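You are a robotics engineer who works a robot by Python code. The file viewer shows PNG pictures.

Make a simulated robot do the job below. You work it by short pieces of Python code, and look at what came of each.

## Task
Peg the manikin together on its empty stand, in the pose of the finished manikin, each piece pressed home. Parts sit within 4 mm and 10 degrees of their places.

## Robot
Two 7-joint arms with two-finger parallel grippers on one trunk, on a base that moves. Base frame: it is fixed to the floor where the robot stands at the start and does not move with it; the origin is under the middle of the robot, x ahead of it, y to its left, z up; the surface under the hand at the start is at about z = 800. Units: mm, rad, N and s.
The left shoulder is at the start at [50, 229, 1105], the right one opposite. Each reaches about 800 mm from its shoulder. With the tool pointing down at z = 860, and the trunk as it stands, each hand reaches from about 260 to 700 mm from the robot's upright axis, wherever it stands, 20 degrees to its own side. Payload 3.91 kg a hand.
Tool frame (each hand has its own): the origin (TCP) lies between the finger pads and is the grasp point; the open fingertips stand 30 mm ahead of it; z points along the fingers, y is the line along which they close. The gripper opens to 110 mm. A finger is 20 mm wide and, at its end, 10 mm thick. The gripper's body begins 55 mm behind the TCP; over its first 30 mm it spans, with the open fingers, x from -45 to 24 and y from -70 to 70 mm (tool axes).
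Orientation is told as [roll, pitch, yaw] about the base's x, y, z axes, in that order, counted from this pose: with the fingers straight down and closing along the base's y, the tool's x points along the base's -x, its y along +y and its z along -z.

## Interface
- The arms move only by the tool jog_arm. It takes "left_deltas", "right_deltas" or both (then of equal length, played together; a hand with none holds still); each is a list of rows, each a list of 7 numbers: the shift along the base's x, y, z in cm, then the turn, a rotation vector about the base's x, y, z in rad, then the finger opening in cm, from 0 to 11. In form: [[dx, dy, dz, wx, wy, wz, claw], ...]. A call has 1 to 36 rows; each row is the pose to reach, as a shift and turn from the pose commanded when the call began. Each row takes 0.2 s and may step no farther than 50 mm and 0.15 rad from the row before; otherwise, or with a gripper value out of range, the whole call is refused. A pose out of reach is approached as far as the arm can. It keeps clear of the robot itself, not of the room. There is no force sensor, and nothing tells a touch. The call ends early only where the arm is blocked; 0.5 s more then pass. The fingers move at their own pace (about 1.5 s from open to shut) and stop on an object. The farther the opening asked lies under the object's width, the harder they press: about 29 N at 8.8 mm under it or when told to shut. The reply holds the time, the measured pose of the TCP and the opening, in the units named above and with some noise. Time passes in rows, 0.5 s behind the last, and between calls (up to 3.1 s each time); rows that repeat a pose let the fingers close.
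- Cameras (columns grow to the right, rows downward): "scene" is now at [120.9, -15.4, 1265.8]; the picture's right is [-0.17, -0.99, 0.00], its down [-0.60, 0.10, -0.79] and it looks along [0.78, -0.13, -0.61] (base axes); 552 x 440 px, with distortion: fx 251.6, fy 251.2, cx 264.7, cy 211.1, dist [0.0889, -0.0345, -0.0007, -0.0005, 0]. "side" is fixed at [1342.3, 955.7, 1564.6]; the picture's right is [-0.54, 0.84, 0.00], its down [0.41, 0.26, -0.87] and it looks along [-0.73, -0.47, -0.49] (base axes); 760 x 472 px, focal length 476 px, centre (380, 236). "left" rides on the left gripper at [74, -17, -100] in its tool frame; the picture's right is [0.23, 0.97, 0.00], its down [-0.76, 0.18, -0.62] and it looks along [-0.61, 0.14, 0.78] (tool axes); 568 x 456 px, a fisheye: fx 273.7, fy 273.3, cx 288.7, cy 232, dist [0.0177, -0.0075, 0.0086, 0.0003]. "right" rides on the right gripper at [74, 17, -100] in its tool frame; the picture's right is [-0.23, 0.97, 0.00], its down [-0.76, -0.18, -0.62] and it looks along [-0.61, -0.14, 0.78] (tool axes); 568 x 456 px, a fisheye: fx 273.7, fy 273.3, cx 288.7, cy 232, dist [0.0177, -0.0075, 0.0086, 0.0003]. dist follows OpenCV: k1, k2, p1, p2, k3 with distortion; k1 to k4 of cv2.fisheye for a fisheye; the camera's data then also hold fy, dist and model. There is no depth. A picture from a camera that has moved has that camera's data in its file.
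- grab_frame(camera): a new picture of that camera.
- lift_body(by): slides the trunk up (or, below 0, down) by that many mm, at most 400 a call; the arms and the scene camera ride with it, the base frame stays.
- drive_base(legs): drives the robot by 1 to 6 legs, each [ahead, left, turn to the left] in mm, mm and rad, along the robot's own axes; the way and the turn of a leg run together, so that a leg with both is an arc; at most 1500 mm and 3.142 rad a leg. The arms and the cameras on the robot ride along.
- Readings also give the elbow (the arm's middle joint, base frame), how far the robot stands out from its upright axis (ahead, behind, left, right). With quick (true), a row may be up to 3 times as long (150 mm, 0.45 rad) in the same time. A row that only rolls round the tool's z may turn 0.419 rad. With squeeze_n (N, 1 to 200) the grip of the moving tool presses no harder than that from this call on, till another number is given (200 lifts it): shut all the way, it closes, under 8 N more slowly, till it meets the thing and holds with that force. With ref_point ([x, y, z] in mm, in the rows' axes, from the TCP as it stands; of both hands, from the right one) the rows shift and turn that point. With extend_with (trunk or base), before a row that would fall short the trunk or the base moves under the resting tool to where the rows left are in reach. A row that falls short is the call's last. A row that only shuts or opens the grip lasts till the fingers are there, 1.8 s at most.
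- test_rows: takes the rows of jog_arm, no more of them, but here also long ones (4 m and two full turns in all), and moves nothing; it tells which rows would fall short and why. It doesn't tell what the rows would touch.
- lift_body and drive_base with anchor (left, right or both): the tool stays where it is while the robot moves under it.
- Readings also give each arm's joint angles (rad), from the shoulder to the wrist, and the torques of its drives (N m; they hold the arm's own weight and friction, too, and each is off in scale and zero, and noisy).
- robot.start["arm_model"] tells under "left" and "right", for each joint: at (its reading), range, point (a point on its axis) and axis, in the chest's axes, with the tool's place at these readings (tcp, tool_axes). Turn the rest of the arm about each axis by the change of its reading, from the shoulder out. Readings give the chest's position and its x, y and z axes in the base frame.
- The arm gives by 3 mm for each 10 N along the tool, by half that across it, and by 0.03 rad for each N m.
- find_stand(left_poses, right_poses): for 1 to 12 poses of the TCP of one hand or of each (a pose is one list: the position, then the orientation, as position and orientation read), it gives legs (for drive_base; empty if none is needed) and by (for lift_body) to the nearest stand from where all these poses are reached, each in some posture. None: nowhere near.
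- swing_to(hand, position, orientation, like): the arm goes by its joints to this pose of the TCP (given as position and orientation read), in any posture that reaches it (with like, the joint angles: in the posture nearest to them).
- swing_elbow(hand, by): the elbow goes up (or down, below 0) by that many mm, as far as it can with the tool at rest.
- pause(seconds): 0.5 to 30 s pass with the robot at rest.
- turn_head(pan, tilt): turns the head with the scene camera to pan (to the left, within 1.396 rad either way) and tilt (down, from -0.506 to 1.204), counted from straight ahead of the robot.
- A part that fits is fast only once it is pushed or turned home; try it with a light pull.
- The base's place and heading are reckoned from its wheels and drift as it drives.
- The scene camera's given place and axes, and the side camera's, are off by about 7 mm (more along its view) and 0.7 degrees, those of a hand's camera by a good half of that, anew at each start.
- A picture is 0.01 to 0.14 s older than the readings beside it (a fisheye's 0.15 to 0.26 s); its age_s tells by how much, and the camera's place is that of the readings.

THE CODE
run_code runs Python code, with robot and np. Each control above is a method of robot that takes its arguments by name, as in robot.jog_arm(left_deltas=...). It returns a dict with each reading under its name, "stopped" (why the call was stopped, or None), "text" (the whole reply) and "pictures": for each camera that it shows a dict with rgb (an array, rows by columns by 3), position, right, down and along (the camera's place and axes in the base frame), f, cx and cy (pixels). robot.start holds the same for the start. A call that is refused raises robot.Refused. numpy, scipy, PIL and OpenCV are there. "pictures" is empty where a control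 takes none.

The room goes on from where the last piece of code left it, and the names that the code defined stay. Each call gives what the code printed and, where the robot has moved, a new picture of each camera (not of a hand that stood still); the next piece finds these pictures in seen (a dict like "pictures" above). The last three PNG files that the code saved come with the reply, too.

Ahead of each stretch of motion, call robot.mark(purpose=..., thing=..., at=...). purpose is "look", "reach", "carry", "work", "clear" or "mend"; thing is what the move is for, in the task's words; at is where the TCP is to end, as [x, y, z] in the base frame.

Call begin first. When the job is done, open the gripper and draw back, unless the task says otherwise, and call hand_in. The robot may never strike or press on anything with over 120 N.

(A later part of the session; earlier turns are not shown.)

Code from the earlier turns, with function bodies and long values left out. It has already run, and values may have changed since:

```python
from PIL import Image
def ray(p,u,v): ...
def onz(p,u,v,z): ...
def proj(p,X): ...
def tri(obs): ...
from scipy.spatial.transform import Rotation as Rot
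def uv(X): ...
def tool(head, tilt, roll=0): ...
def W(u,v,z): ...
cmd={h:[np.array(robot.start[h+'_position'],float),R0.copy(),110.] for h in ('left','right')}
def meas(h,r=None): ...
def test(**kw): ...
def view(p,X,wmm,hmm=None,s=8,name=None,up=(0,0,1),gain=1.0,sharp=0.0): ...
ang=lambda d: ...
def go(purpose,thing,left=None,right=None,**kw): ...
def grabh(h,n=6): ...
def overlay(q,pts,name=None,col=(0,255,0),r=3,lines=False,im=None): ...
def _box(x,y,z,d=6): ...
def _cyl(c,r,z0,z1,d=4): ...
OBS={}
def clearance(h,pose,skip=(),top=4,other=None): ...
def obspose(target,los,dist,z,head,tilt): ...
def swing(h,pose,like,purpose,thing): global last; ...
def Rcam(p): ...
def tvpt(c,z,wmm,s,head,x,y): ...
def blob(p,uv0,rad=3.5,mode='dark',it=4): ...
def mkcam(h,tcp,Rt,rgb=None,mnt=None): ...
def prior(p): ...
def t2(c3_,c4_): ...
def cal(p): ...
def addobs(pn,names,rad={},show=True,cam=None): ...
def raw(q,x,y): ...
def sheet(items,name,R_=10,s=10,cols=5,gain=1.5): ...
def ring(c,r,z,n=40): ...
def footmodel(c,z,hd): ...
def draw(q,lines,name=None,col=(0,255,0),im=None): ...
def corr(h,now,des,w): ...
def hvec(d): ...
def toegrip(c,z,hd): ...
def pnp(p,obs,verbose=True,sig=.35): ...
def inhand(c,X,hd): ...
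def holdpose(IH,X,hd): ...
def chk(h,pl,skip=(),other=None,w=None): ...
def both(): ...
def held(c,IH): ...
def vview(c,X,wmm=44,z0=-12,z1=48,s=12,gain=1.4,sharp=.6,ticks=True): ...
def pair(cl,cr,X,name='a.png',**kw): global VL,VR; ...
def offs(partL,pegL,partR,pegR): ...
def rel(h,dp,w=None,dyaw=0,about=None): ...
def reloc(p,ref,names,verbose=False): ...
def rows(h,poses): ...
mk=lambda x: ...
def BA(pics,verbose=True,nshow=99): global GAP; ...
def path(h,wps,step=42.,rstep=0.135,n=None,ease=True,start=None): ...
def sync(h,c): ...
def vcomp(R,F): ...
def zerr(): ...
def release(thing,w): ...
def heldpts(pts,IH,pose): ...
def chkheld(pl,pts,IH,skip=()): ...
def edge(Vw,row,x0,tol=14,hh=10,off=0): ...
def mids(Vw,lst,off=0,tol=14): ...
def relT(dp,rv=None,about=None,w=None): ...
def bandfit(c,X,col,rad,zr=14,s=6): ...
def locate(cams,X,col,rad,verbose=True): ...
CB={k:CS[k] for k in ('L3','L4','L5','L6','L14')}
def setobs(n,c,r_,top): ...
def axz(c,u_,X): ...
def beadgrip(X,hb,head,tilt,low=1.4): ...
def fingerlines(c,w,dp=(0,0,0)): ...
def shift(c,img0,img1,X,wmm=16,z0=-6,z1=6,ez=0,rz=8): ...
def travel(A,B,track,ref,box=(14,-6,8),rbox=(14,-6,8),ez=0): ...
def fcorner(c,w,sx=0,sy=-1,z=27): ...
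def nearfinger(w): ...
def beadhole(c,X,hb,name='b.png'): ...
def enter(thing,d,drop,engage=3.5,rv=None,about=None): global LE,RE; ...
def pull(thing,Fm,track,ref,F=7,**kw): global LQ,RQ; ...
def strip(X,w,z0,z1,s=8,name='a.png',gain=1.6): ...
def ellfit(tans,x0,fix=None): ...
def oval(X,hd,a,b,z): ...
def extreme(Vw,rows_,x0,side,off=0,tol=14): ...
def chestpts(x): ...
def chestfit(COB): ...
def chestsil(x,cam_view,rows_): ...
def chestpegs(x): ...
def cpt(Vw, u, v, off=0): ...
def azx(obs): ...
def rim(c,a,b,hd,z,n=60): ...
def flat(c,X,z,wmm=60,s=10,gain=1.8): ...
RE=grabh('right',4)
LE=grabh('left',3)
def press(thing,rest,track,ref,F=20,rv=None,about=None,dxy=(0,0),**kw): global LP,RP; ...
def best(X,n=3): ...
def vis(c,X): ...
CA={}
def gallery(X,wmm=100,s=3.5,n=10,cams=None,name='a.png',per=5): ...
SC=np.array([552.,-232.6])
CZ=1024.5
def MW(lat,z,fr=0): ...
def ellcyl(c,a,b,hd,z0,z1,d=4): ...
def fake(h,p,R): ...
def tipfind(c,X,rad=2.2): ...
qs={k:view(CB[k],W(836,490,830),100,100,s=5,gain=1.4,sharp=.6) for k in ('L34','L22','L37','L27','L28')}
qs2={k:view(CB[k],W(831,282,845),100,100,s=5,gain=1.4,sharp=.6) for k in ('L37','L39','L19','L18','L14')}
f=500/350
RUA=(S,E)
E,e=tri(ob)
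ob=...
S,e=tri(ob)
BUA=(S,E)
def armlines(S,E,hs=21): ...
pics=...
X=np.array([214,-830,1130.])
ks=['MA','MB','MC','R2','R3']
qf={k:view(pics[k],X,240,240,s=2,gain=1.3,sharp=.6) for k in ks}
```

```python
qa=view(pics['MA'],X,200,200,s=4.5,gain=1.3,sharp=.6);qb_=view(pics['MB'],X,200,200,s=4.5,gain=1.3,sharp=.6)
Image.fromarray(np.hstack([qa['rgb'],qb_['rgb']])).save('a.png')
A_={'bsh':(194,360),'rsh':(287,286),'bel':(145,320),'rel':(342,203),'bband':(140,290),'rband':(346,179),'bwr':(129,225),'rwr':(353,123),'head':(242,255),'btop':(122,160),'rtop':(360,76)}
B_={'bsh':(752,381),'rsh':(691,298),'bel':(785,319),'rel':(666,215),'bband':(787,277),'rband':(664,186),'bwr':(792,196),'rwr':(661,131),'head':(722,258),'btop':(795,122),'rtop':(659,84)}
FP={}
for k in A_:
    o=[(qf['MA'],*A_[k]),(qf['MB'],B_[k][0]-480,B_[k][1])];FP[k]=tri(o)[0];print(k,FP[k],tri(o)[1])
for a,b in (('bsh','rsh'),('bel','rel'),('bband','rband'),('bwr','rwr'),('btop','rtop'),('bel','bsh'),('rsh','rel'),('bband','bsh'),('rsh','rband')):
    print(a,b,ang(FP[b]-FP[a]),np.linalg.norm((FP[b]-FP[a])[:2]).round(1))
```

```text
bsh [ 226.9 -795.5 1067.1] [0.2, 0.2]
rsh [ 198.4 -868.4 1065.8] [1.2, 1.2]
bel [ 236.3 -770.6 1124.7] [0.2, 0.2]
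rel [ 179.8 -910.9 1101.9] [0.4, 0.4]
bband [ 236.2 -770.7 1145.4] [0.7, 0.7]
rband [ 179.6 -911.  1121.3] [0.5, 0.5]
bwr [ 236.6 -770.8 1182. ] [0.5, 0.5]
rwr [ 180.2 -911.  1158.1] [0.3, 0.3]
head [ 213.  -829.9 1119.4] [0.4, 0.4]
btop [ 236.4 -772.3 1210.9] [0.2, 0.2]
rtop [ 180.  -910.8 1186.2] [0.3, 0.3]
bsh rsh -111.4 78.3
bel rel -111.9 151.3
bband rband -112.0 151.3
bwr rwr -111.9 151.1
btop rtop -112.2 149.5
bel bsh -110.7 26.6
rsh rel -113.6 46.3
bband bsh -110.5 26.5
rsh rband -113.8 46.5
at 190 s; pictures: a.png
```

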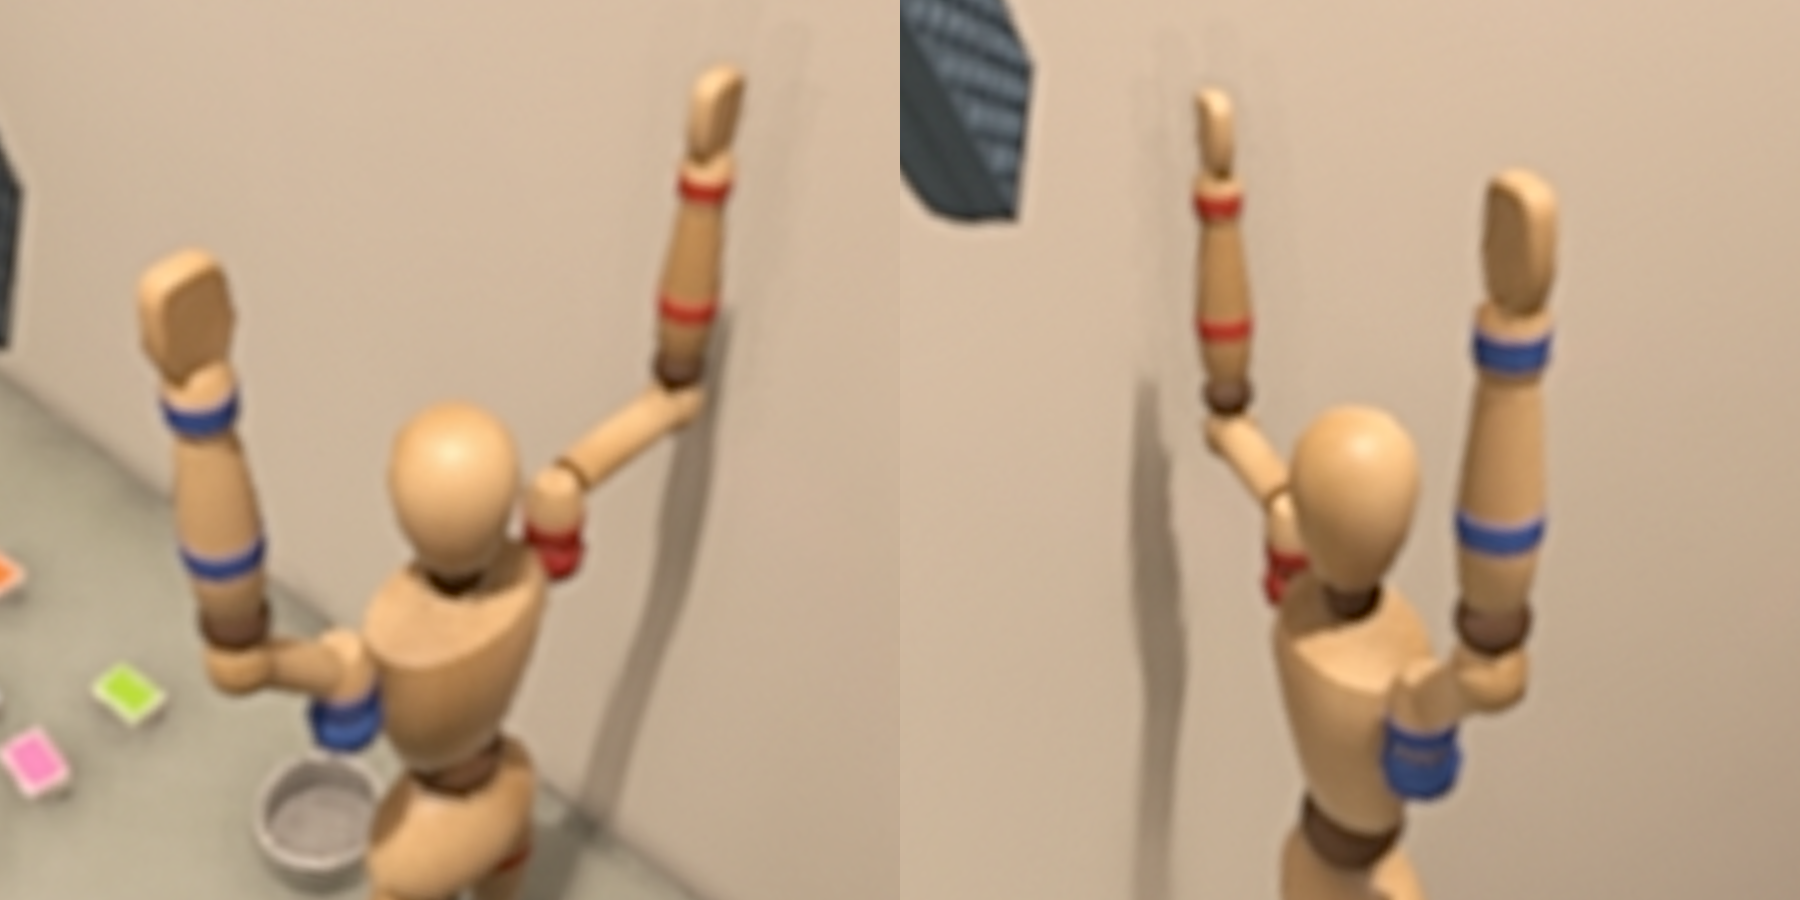

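```python
O5=obspose(SC,12,178,1160,25,88)
def armgrip(S,hd,ztip,xo,w):
    R=tool(hd,0);return (np.array([S[0],S[1],ztip+30])-R[:,0]*xo,R,w)
G=armgrip(RUA[0],RUA and 67.3,812.5,3.5,40)
H=(G[0]+[0,0,22],G[1],40)
p0,R0_,_=cmd['left'];st=[p0,R0_,30]
wps=[(p0+[-3,2,35],R0_,34),(np.array([640,-130,1150.]),tool(15,12),40),(H[0]+[-55,-35,110],tool(60,2),40),(H[0]+[0,0,22],H[1],40),H]
pl=path('left',wps,start=st)+[H]
pr=[tuple(cmd['right'])]*3+path('right',[O5],step=25,rstep=.08)
N=max(len(pl),len(pr));pr=pr+[pr[-1]]*(N-len(pr))
print(len(pl),chk('left',pl,skip=('neckpeg','chestS','rua','ruae')),chk('left',pl[2:],skip=('rua','ruae')))
print(min(clearance('left',a,skip=list(OBS),top=1,other=b)[0] for a,b in zip(pl[:10],pr[:10])),chk('right',pr))
print(clearance('left',G,skip=('rua',)))
print(test(left=pl,right=pr))
```

```text
21 [(34.7, 19, 'fingers', 'head'), (34.7, 20, 'fingers', 'head'), (36.0, 18, 'fingers', 'head'), (37.0, 0, 'fingers', 'bsh')] [(22.1, 0, 'fingers', 'neckpeg'), (34.7, 17, 'fingers', 'head'), (34.7, 18, 'fingers', 'head'), (36.0, 16, 'fingers', 'head')]
(93.0, 'body', 'other hand') [(33.8, 5, 'fingers', 'chestS'), (35.1, 6, 'fingers', 'chestS'), (39.1, 4, 'fingers', 'pelvisS'), (39.3, 7, 'fingers', 'chestS')]
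[(6.5, 'fingers', 'board level'), (26.5, 'fingers', 'ruae'), (32.7, 'fingers', 'head'), (38.0, 'body', 'bfore')]
every row is in reach
at 190 s; pictures: scene, side
```

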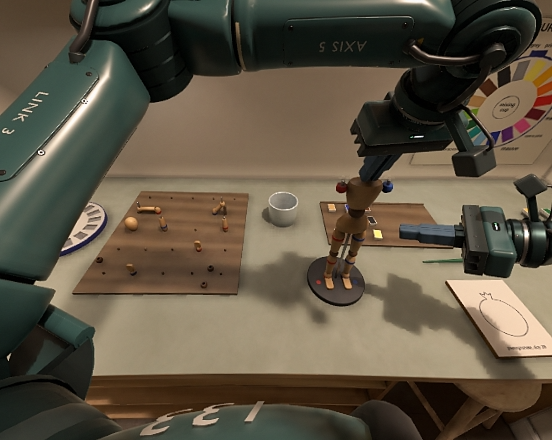

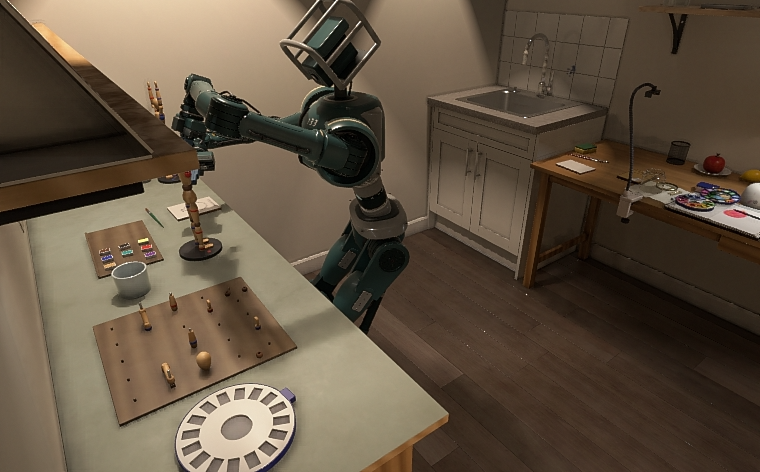

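```python
release('chest',30)
L48,R48=both()
r=go('reach','red upper arm',left=pl+[H],right=pr)
L49,R49=both();c49=cal(L49)
q=view(c49,(RUA[0]+RUA[1])/2-[0,0,10],100,100,s=7,gain=1.4,sharp=.6)
im=draw(q,armlines(*RUA))
cr=cal(R49)
V=vview(cr,np.r_[SC,1075],140,-50,50,s=7,gain=1.3)
Image.fromarray(np.hstack([im,V['im']])).save('a.png')
```

```text
left at [ 542.3 -230.2 1119.8] err [ 2.4 -0.7 -1.1] rot [0.01, 0.1, -0.34] w 30.3 chest z 1148.8 t 190.3
 hand sprang by 0.6
left at [950.  139.8 864. ] err [ 1.9  0.5 -0.5] rot [-0.01, -0.18, 0.02] w 39.8 chest z 1148.9 t 194.8
right at [ 459.4 -214.  1082.2] err [ 0.5 -0.9 -0.4] rot [-0.05, 0.22, 0.24] w 0.1 chest z 1148.9 t 194.8
at 195 s; pictures: scene, right, left, side, a.png
```

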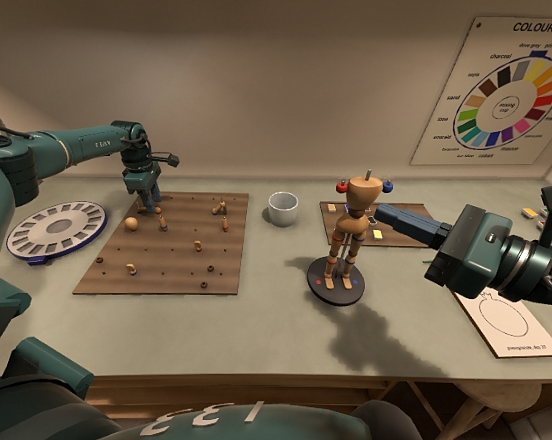

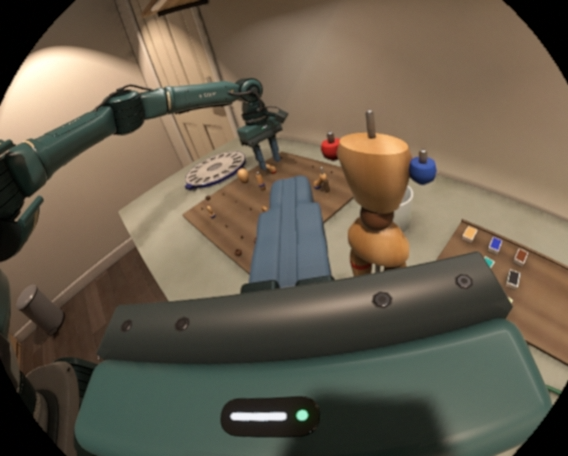

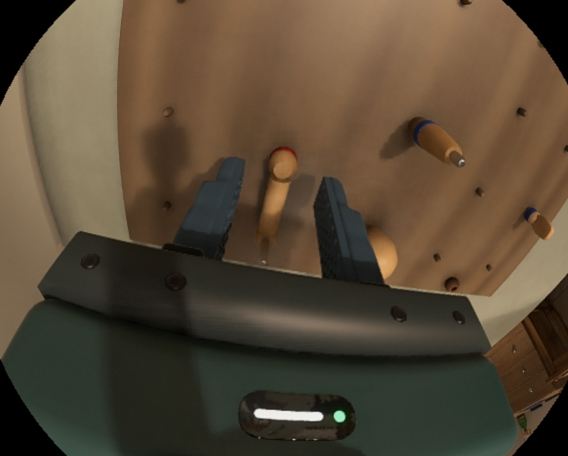

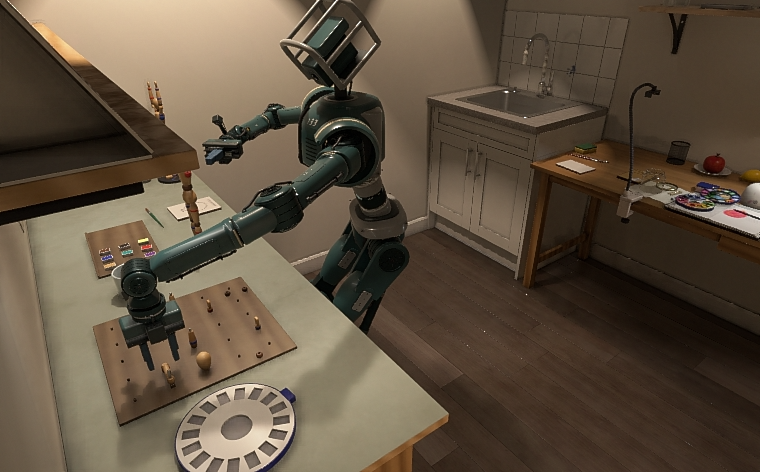

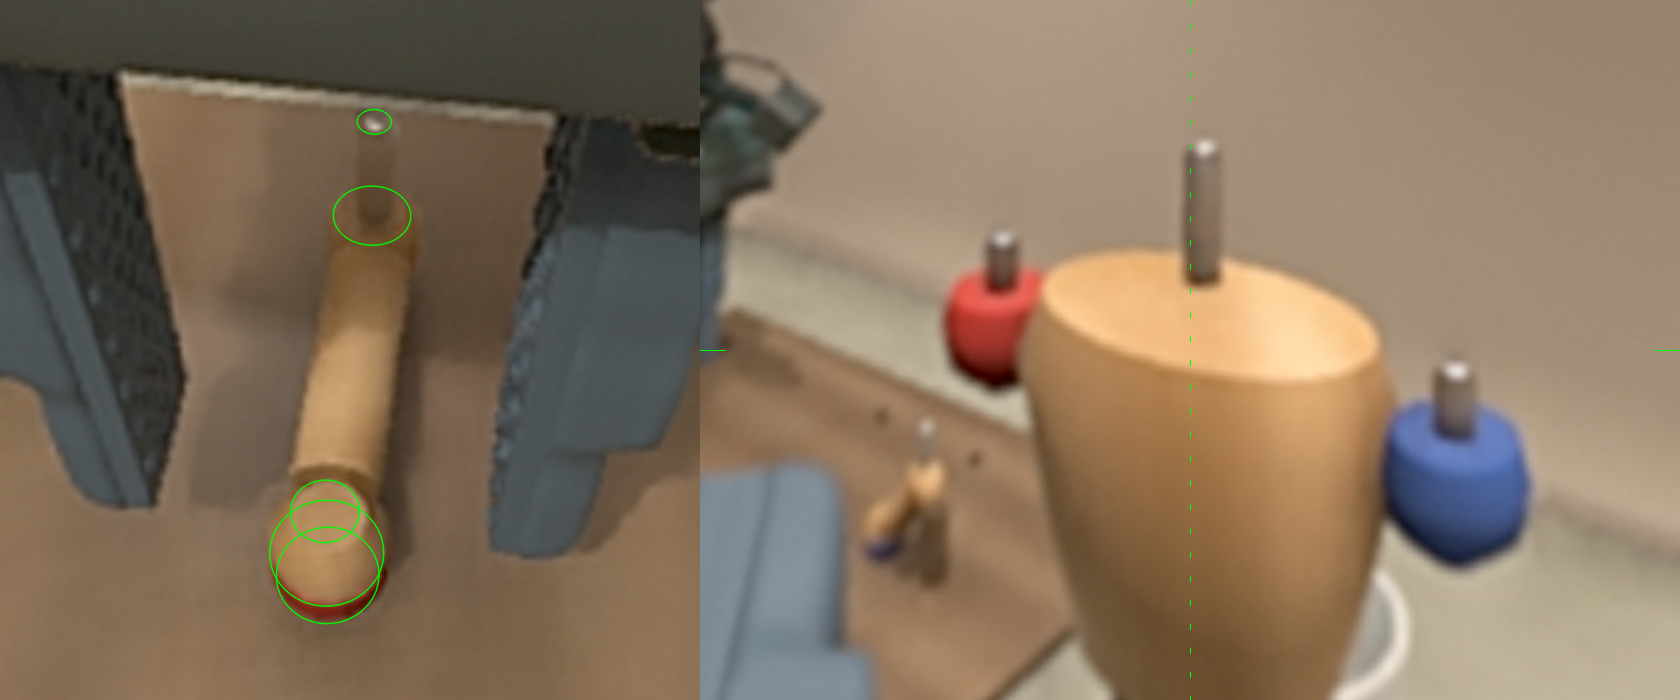

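```python
CB['L49']=c49
print(c49['tcp']-cmd['left'][0],Rot.from_matrix(c49['Rt']@cmd['left'][1].T).as_rotvec(degrees=True))
S_=onz(q,326.5,512,827.3);E_=onz(q,375,124,848);print(S_-RUA[0],E_-RUA[1],ang(E_-S_))
G=armgrip(S_,67.3,812.3,3.5,40)
dp=G[0]-c49['tcp'];print(dp)
a=rel('left',dp,w=28)
r=go('reach','red upper arm',left=[rel('left',dp*[1,1,.55],w=32),a,a,(a[0],a[1],0)])
L50=grabh('left');c50=cal(L50)
q=view(c50,(RUA[0]+RUA[1])/2-[0,0,10],100,100,s=7,gain=1.8,sharp=.6);draw(q,armlines(S_,E_),'a.png');print(c50['tcp']-G[0])
```

```text
[ 0.6  0.6 -0.6] [-0.  -0.2  0. ]
[ 0.2 -0.2 -0.2] [ 0.  -0.5 -0. ] 67.3
[ -0.4  -0.8 -21.6]
left at [947.8 138.6 842.3] err [ 0.1  0.  -0.6] rot [-0.01, -0.18, 0.02] w 15.0 chest z 1151.2 t 196.3
[-0.6 -0.1 -0.6]
at 196 s; pictures: scene, left, side, a.png
```

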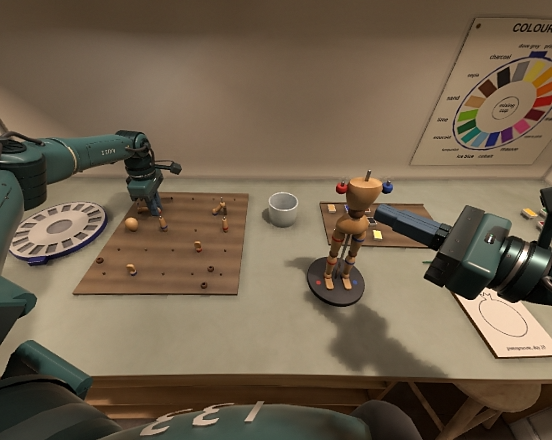

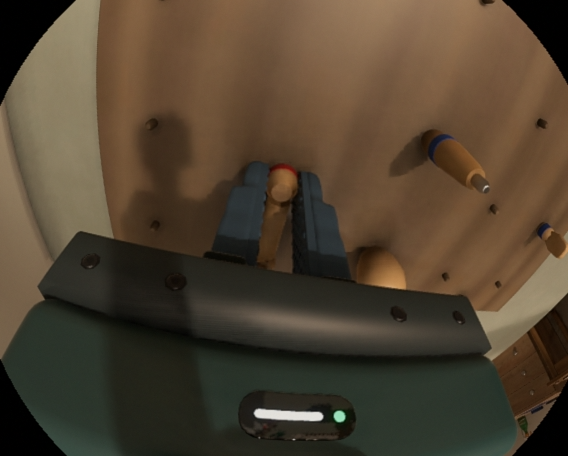

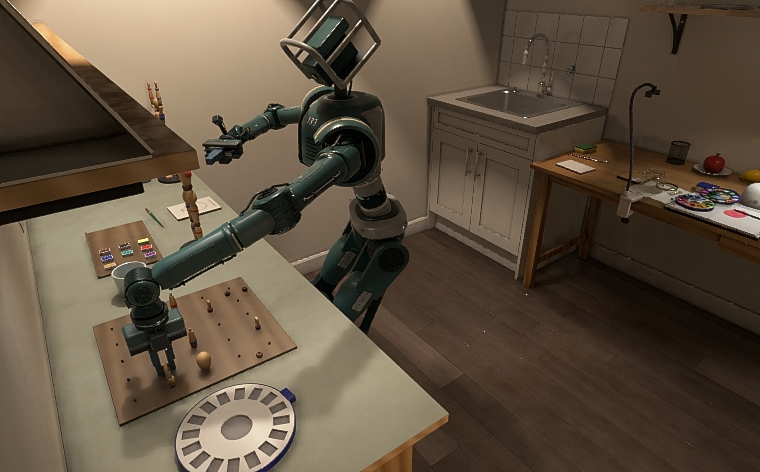

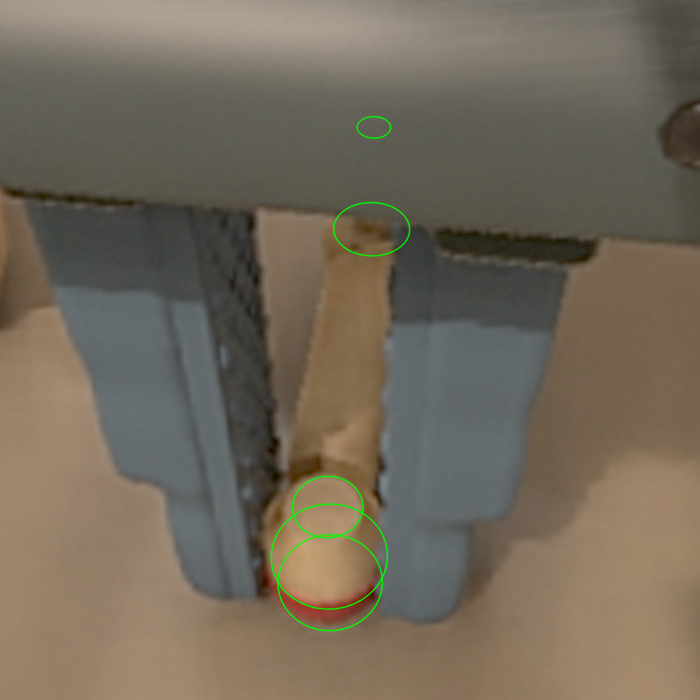

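```python
c48=cal(L48);r48=cal(R48);r49=cal(R49)
tp={}
for k,X in (('r',MW(37.5,CZ+57.8)),('b',MW(-37.5,CZ+57.8)),('n',MW(0,CZ+79))):
    obs=[]
    for c in (c48,r49):
        m=tipfind(c,X,2.6);m=blob(c,m,2.2,'bright');obs.append((c,*m))
    tp[k]=obs;Xt,e=tri(obs);print(k,Xt,e,'az',azx(obs),'left on z',onz(*obs[0],X[2]))
print('heading by left',ang(onz(*tp['r'][0],1082.3)-onz(*tp['b'][0],1082.3)),np.linalg.norm(onz(*tp['r'][0],1082.3)-onz(*tp['b'][0],1082.3)))
print('heading by right',ang(onz(*tp['r'][1],1082.3)-onz(*tp['b'][1],1082.3)),np.linalg.norm(onz(*tp['r'][1],1082.3)-onz(*tp['b'][1],1082.3)))
ims=[]
for c,i in ((c48,0),(r49,1)):
    qq=view(c,MW(0,1085),110,80,s=7,gain=1.3,sharp=.5);im=qq['rgb'].copy()
    for k in tp:
        o,d=ray(*tp[k][i]);overlay(qq,(o+d*150)[None],im=im,r=8)
    ims.append(im)
Image.fromarray(np.hstack(ims)).save('a.png')
S2=onz(q,323,508,827.3);E2=onz(q,363,228,828);print('in hand',c50['Rt'].T@(S2-c50['tcp']),ang(E2-S2),ang(-c50['Rt'][:,0]))
```

```text
r [ 565.9 -197.9 1082.2] [1.0, 1.0] az [ 573.2 -196.1] left on z [ 564.7 -197.2 1082.3]
b [ 539.1 -269.3 1081.7] [1.1, 1.1] az [ 541.3 -269.9] left on z [ 537.5 -267.9 1082.3]
n [ 552.8 -233.6 1103.1] [1.2, 1.2] az [ 557.2 -233.6] left on z [ 550.8 -232.6 1103.5]
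heading by left 68.9 75.6779835190703
heading by right 68.9 76.75848962968175
in hand [ 3.6  0.  14.4] 68.2 67.3
at 196 s; pictures: a.png
```

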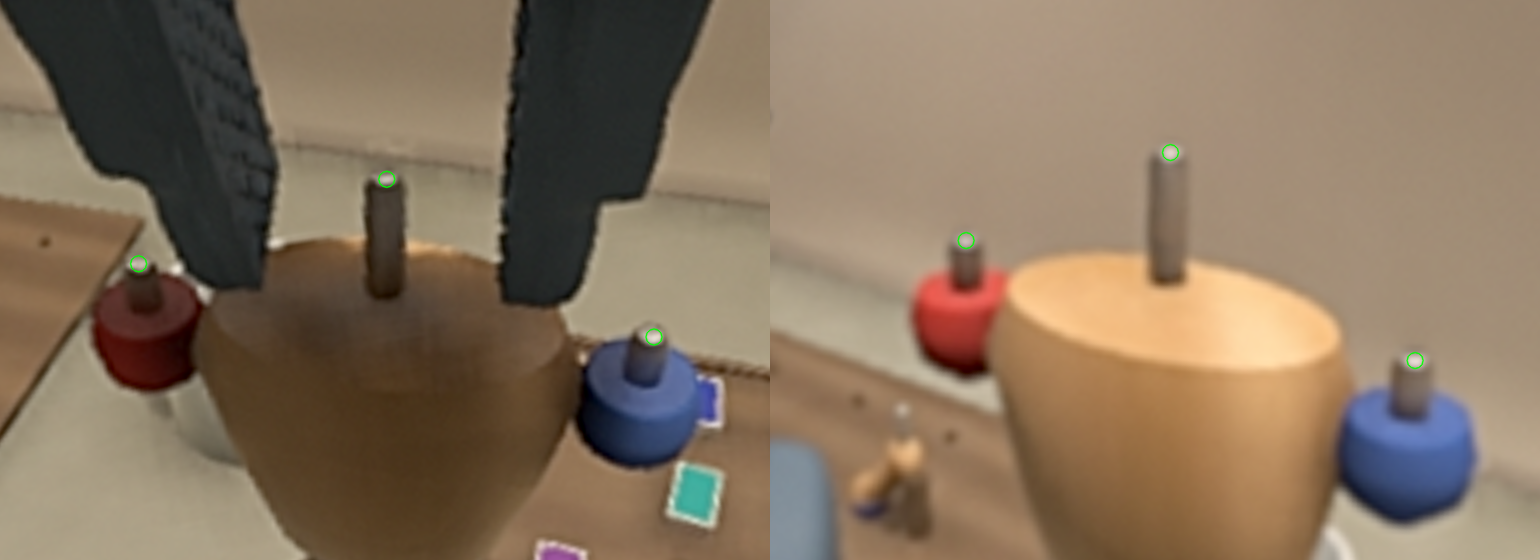

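```python
TIP={'r':np.array([564.2,-197.4,1083.]),'b':np.array([537.2,-267.5,1083.]),'n':np.array([550.7,-232.5,1104.])}
SC=np.array([550.7,-232.5]);CZ=1025.2
IH=inhand(c50,np.r_[S2[:2],806.4],67.8);print(IH[0])
hp,hR=holdpose(IH,TIP['r']+[0,0,8],70.0);hv=(hp,hR,0)
p0,R0_,_=cmd['left']
wps=[(p0+[0,0,18],R0_,0),(p0+[-15,-12,75],R0_,0),(hp+[110,95,25],hR,0),(hp+[12,12,30],hR,0),(hp+[0,0,14],hR,0),hv]
pl=path('left',wps)+[hv,hv]
armp=np.vstack([_cyl((0,0),8,0,21),_cyl((50.6,0),7.5,8,21),_cyl((50.6,0),2.6,21,42),_box((8,44),(-6,6),(8,22),3)])
print(len(pl),chk('left',pl,skip=('rua','ruae'),other=cmd['right'],w=15),chkheld(pl,armp,IH,skip=('rua','ruae')))
r=go('carry','red upper arm',left=pl)
for k in ('rua','ruae'): OBS.pop(k)
L51,R51=both();cl=cal(L51);cr=cal(R51)
pair(cl,cr,TIP['r'],wmm=70,z0=-25,z1=45,s=10,gain=1.5);print(held(cl,IH))
```

```text
[ 3.6  0.1 35.3]
20 [(11.0, 17, 'fingers', 'chestS'), (11.0, 18, 'fingers', 'chestS'), (11.0, 19, 'fingers', 'chestS'), (14.7, 16, 'fingers', 'chestS')] [(5.5, 17, 'chestS'), (5.5, 18, 'chestS'), (5.5, 19, 'chestS'), (9.2, 16, 'chestS')]
left at [ 565.6 -196.  1125.4] err [ 0.2 -1.9 -0.9] rot [-0.2, -0.3, -0.07] w 14.9 chest z 1149.6 t 200.4
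views: centre columns 350.0 1050.0 row 450 sight 79.1 21.7
(array([ 564.2, -198.5, 1090.3]), 69.9)
at 200 s; pictures: scene, left, side, a.png
```

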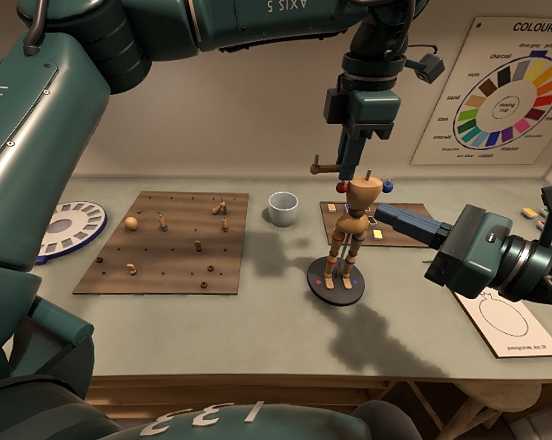

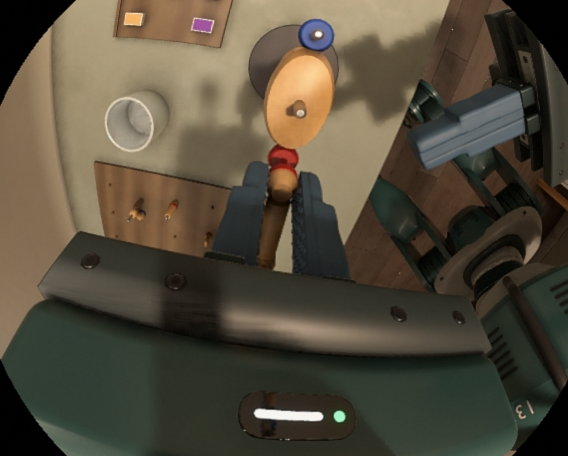

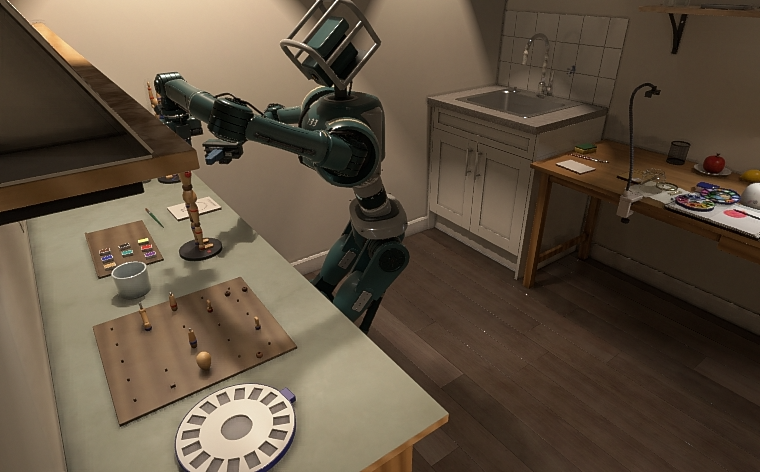

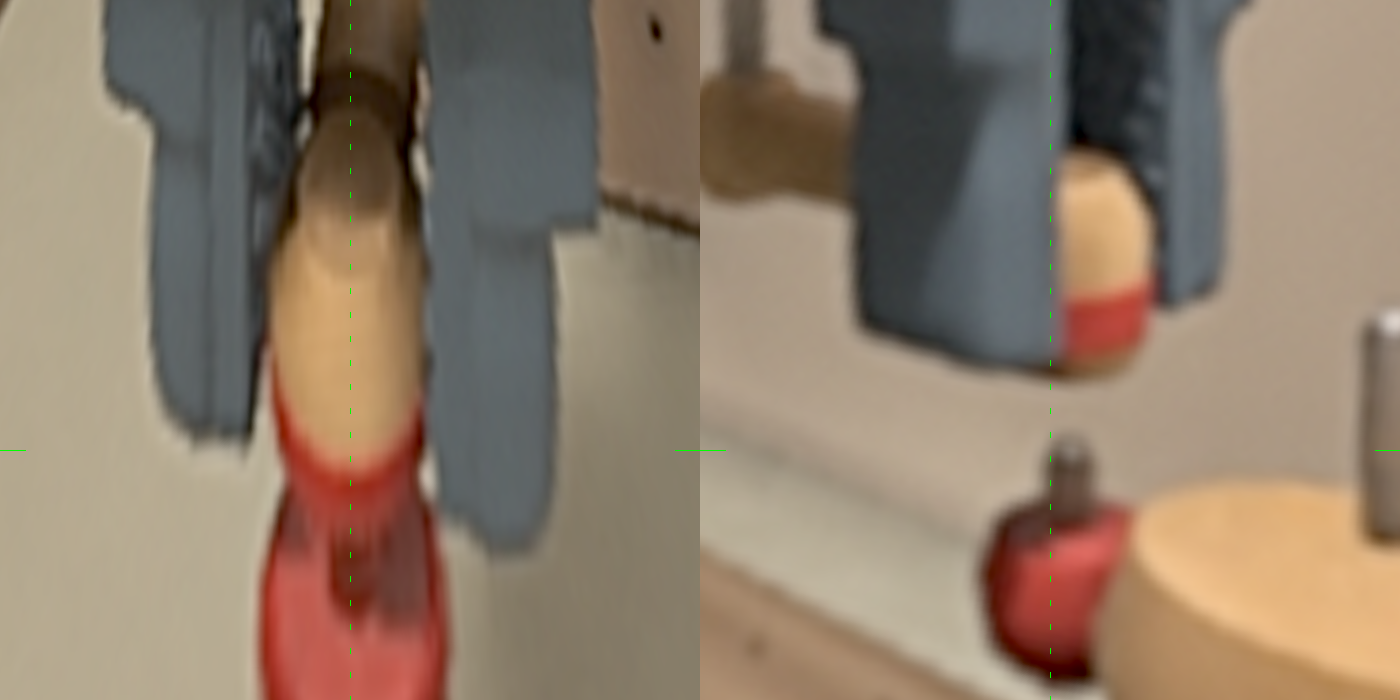

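```python
mL=mids(VL,[(330,270,428),(370,272,428),(560,331,377),(640,260,450),(670,260,448)],tol=10)
mR=mids(VR,[(310,None,1153),(480,1047,1096)],off=700,tol=10)
print(edge(VR,310,1153,10,off=700),edge(VR,250,1155,10,off=700))
tb=onz(cl,*blob(cl,tipfind(cl,TIP['b'],2.6),2.2,'bright'),1082.5);tn=onz(cl,*blob(cl,tipfind(cl,TIP['n'],2.6),2.2,'bright'),1103.5);print(tb,tn,ang(tn-tb))
hb=held(cl,IH)[0]
q=view(cl,hb+hvec(70)*22+[0,0,18],70,70,s=10,gain=2.2,sharp=.6)
ax=lambda hd:[np.array([hb+[0,0,21],hb+hvec(hd)*50.6+[0,0,21.5]]),ring(hb+hvec(hd)*50.6,7.3,hb[2]+15),ring(hb+hvec(hd)*50.6,2.6,hb[2]+21.5),ring(hb,4.5,hb[2]+21)]
im=draw(q,ax(70))
V=vview(cr,hb+hvec(70)*25,80,-15,55,s=10,gain=1.5)
im2=draw(V,ax(70)+[ring(hb+hvec(70)*50.6,2.6,hb[2]+41.6)])
Image.fromarray(np.hstack([im,im2])).save('a.png')
```

```text
row 330: 270.2 424.0 mid 347.1 width 15.4
row 370: 262.5 419.7 mid 341.1 width 15.7
row 560: 328.5 371.3 mid 349.9 width 4.3
row 640: 258.4 449.7 mid 354.0 width 19.1
row 670: 258.5 446.6 mid 352.6 width 18.8
row 310: nan 1147.4 mid nan width nan
row 480: 1044.5 1093.4 mid 1069.0 width 4.9
1147.3582434548498 1150.4220117107027
[ 537.7 -269.2 1082.5] [ 550.3 -234.7 1103.5] 70.0
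at 200 s; pictures: a.png
```

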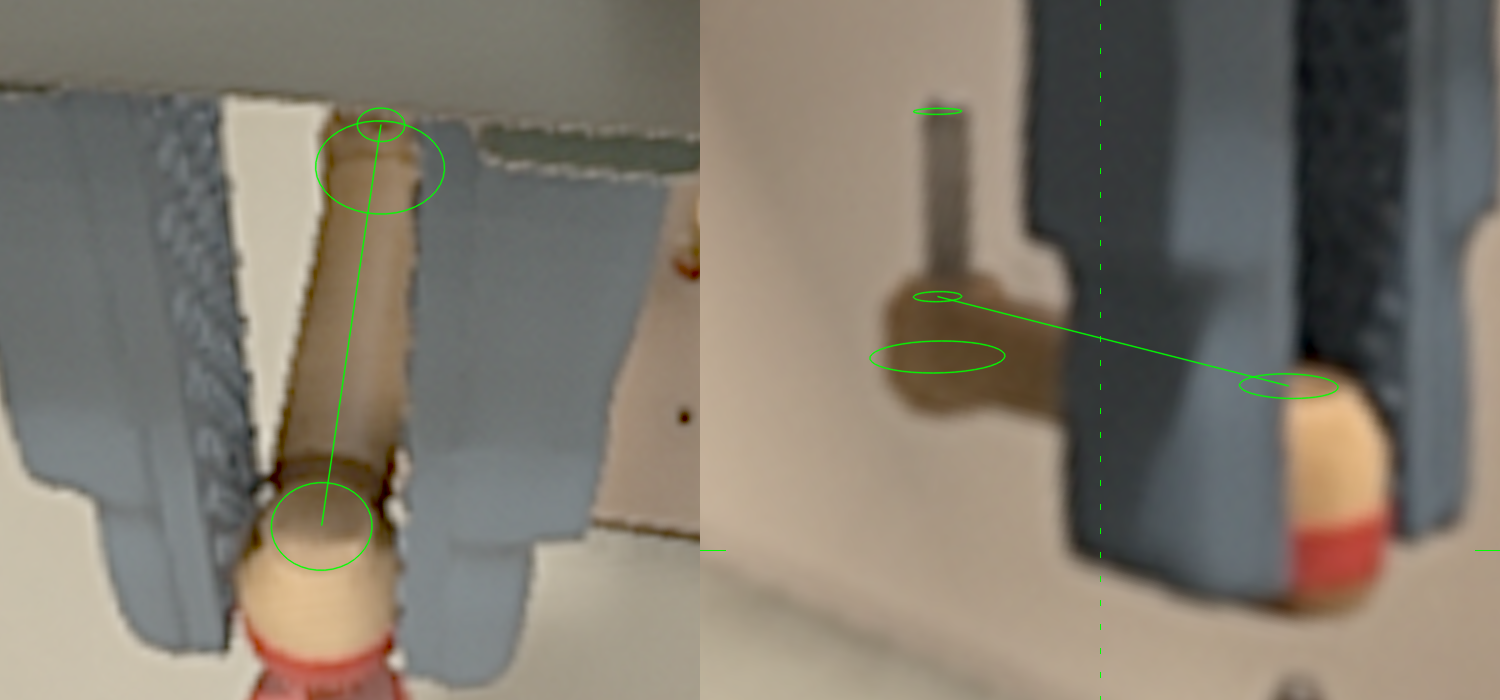

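```python
d=offs(348,353,1070.5,1069);print(d)
e=enter('red upper arm',d,8.4,engage=3)
pair(cal(LE),cal(RE),TIP['r'],wmm=70,z0=-25,z1=45,s=10,gain=1.5)
```

```text
[-0.6 -0.4  0. ]
left at [ 566.6 -195.  1116.5] err [ 0.6 -1.3  1.6] rot [-0.3, -0.25, -0.07] w 14.9 chest z 1149.6 t 201.5
 entry lag [0.4 0.6 2.5] [13.77, 0.78, 5.41, -2.47, -0.26, 0.04, 0.13]
views: centre columns 350.0 1050.0 row 450 sight 79.7 21.7
at 202 s; pictures: scene, left, side, a.png
```

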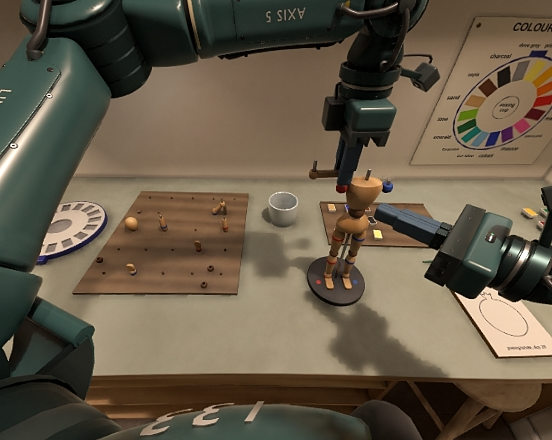

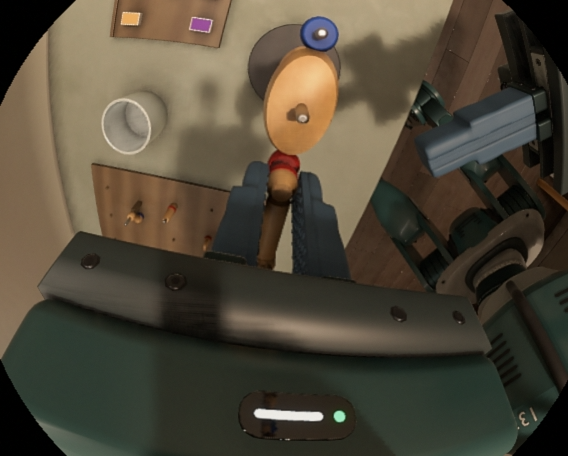

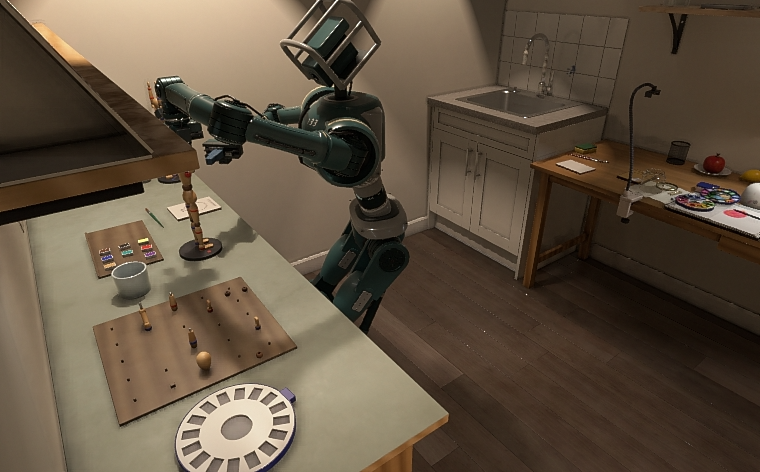

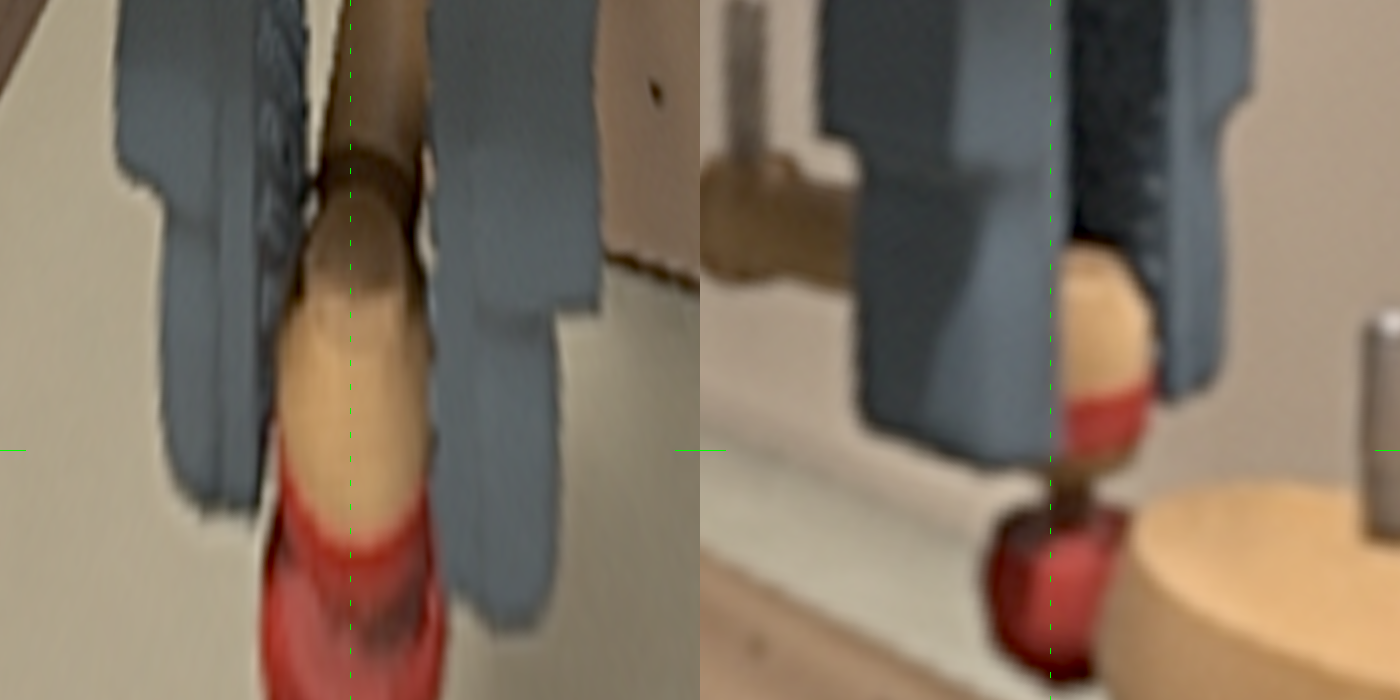

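```python
R_0=RE;z0=meas('left')[0][2]
a=rel('left',[-.15,-.1,-3.0])
r=go('work','red upper arm',left=[a,a]);RE=grabh('right',4);LE=grabh('left',3)
trk=TIP['r']+[2,-5,12];ref=TIP['n']+[0,0,-8]
travel(R_0,RE,trk,ref,box=(14,-8,12),rbox=(14,-14,12),ez=-3);print(meas('left')[0][2]-z0,r['left_joint torques'])
pair(cal(LE),cal(RE),TIP['r'],wmm=70,z0=-25,z1=45,s=10,gain=1.5)
```

```text
left at [ 566.2 -194.3 1111.6] err [ 0.3 -0.5 -0.3] rot [-0.2, -0.3, -0.07] w 14.9 chest z 1149.6 t 202.0
  part (-0.07, -2.33, 0.99) reference (-0.01, 0.02, 1.0) -> moved up -2.35
-4.900000000000091 [14.76, 1.63, 5.97, -2.47, -0.21, 0.05, 0.1]
views: centre columns 350.0 1050.0 row 450 sight 79.3 21.7
at 202 s; pictures: scene, left, side, a.png
```

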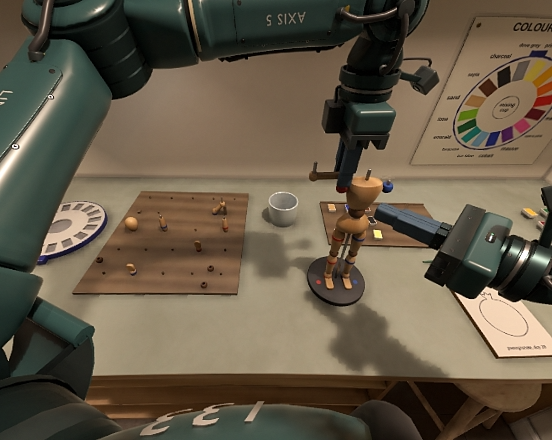

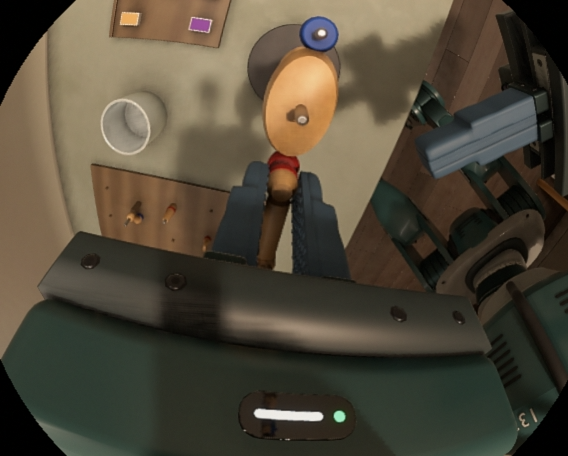

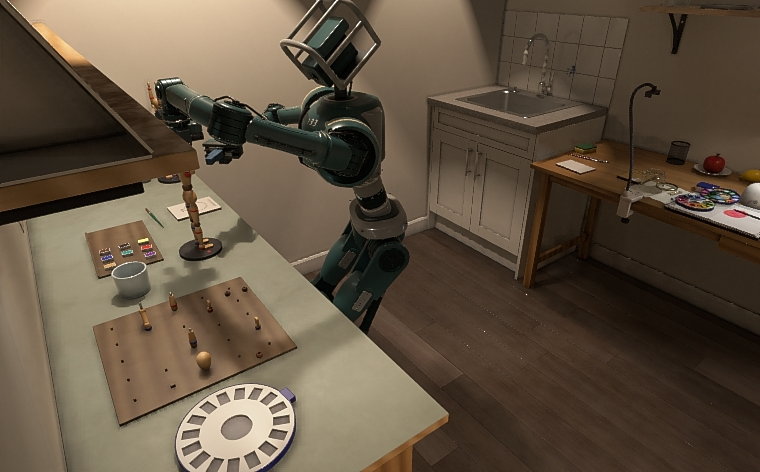

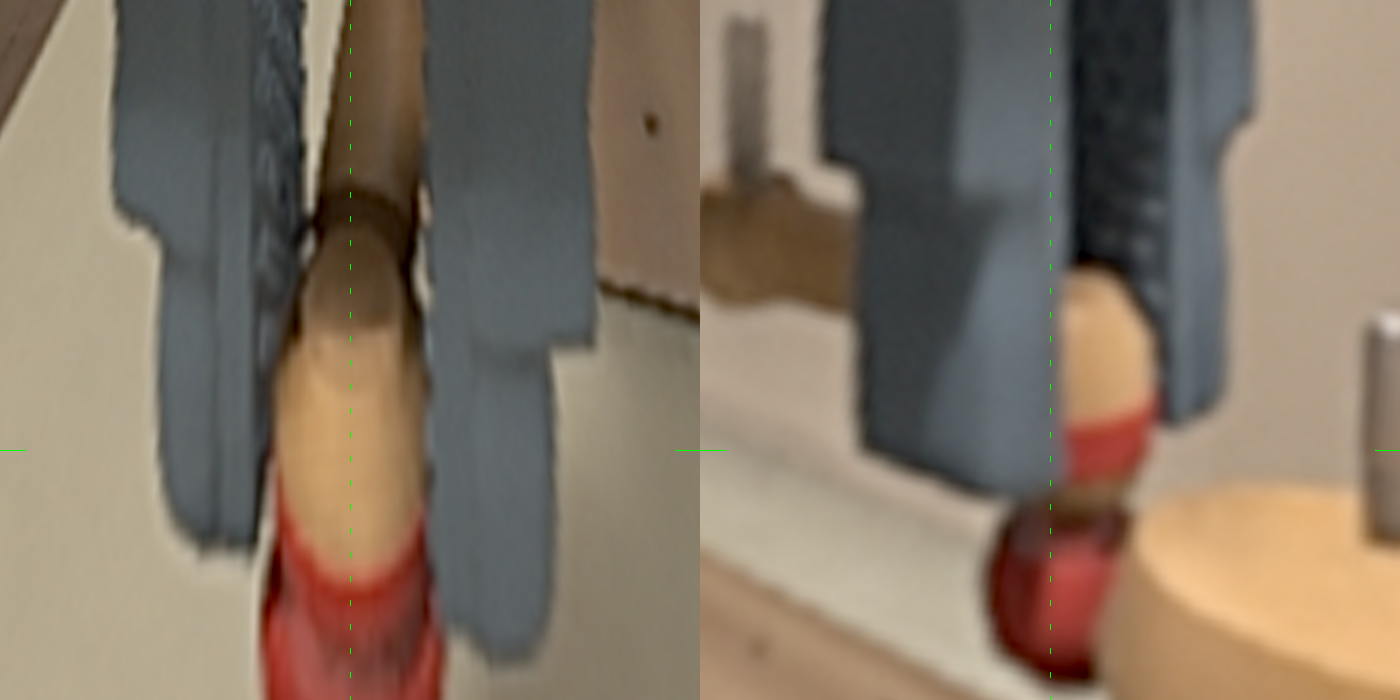

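```python
RE=grabh('right',4)
trk=TIP['r']+[2,-5,10]
Fm,dz=press('red upper arm',5.0,trk,ref,F=17,box=(14,-4,14),rbox=(14,-14,12))
pair(cal(LP),cal(RP),TIP['r'],wmm=70,z0=-25,z1=45,s=10,gain=1.5)
```

```text
left at [ 565.4 -194.1 1108.6] err [-0.5 -0.3  6.8] rot [-0.71, -0.35, -0.01] w 14.9 chest z 1148.6 t 203.0
  part (0.31, -4.91, 0.99) reference (-0.0, -0.17, 1.0) -> moved up -4.74
 pressed: part -4.7 hand -3.0 of -5.0 force about 18 [8.52, 0.56, 1.84, -0.93, 0.13, 0.5, 0.06]
views: centre columns 350.0 1050.0 row 450 sight 78.7 21.5
at 203 s; pictures: scene, side, a.png
```

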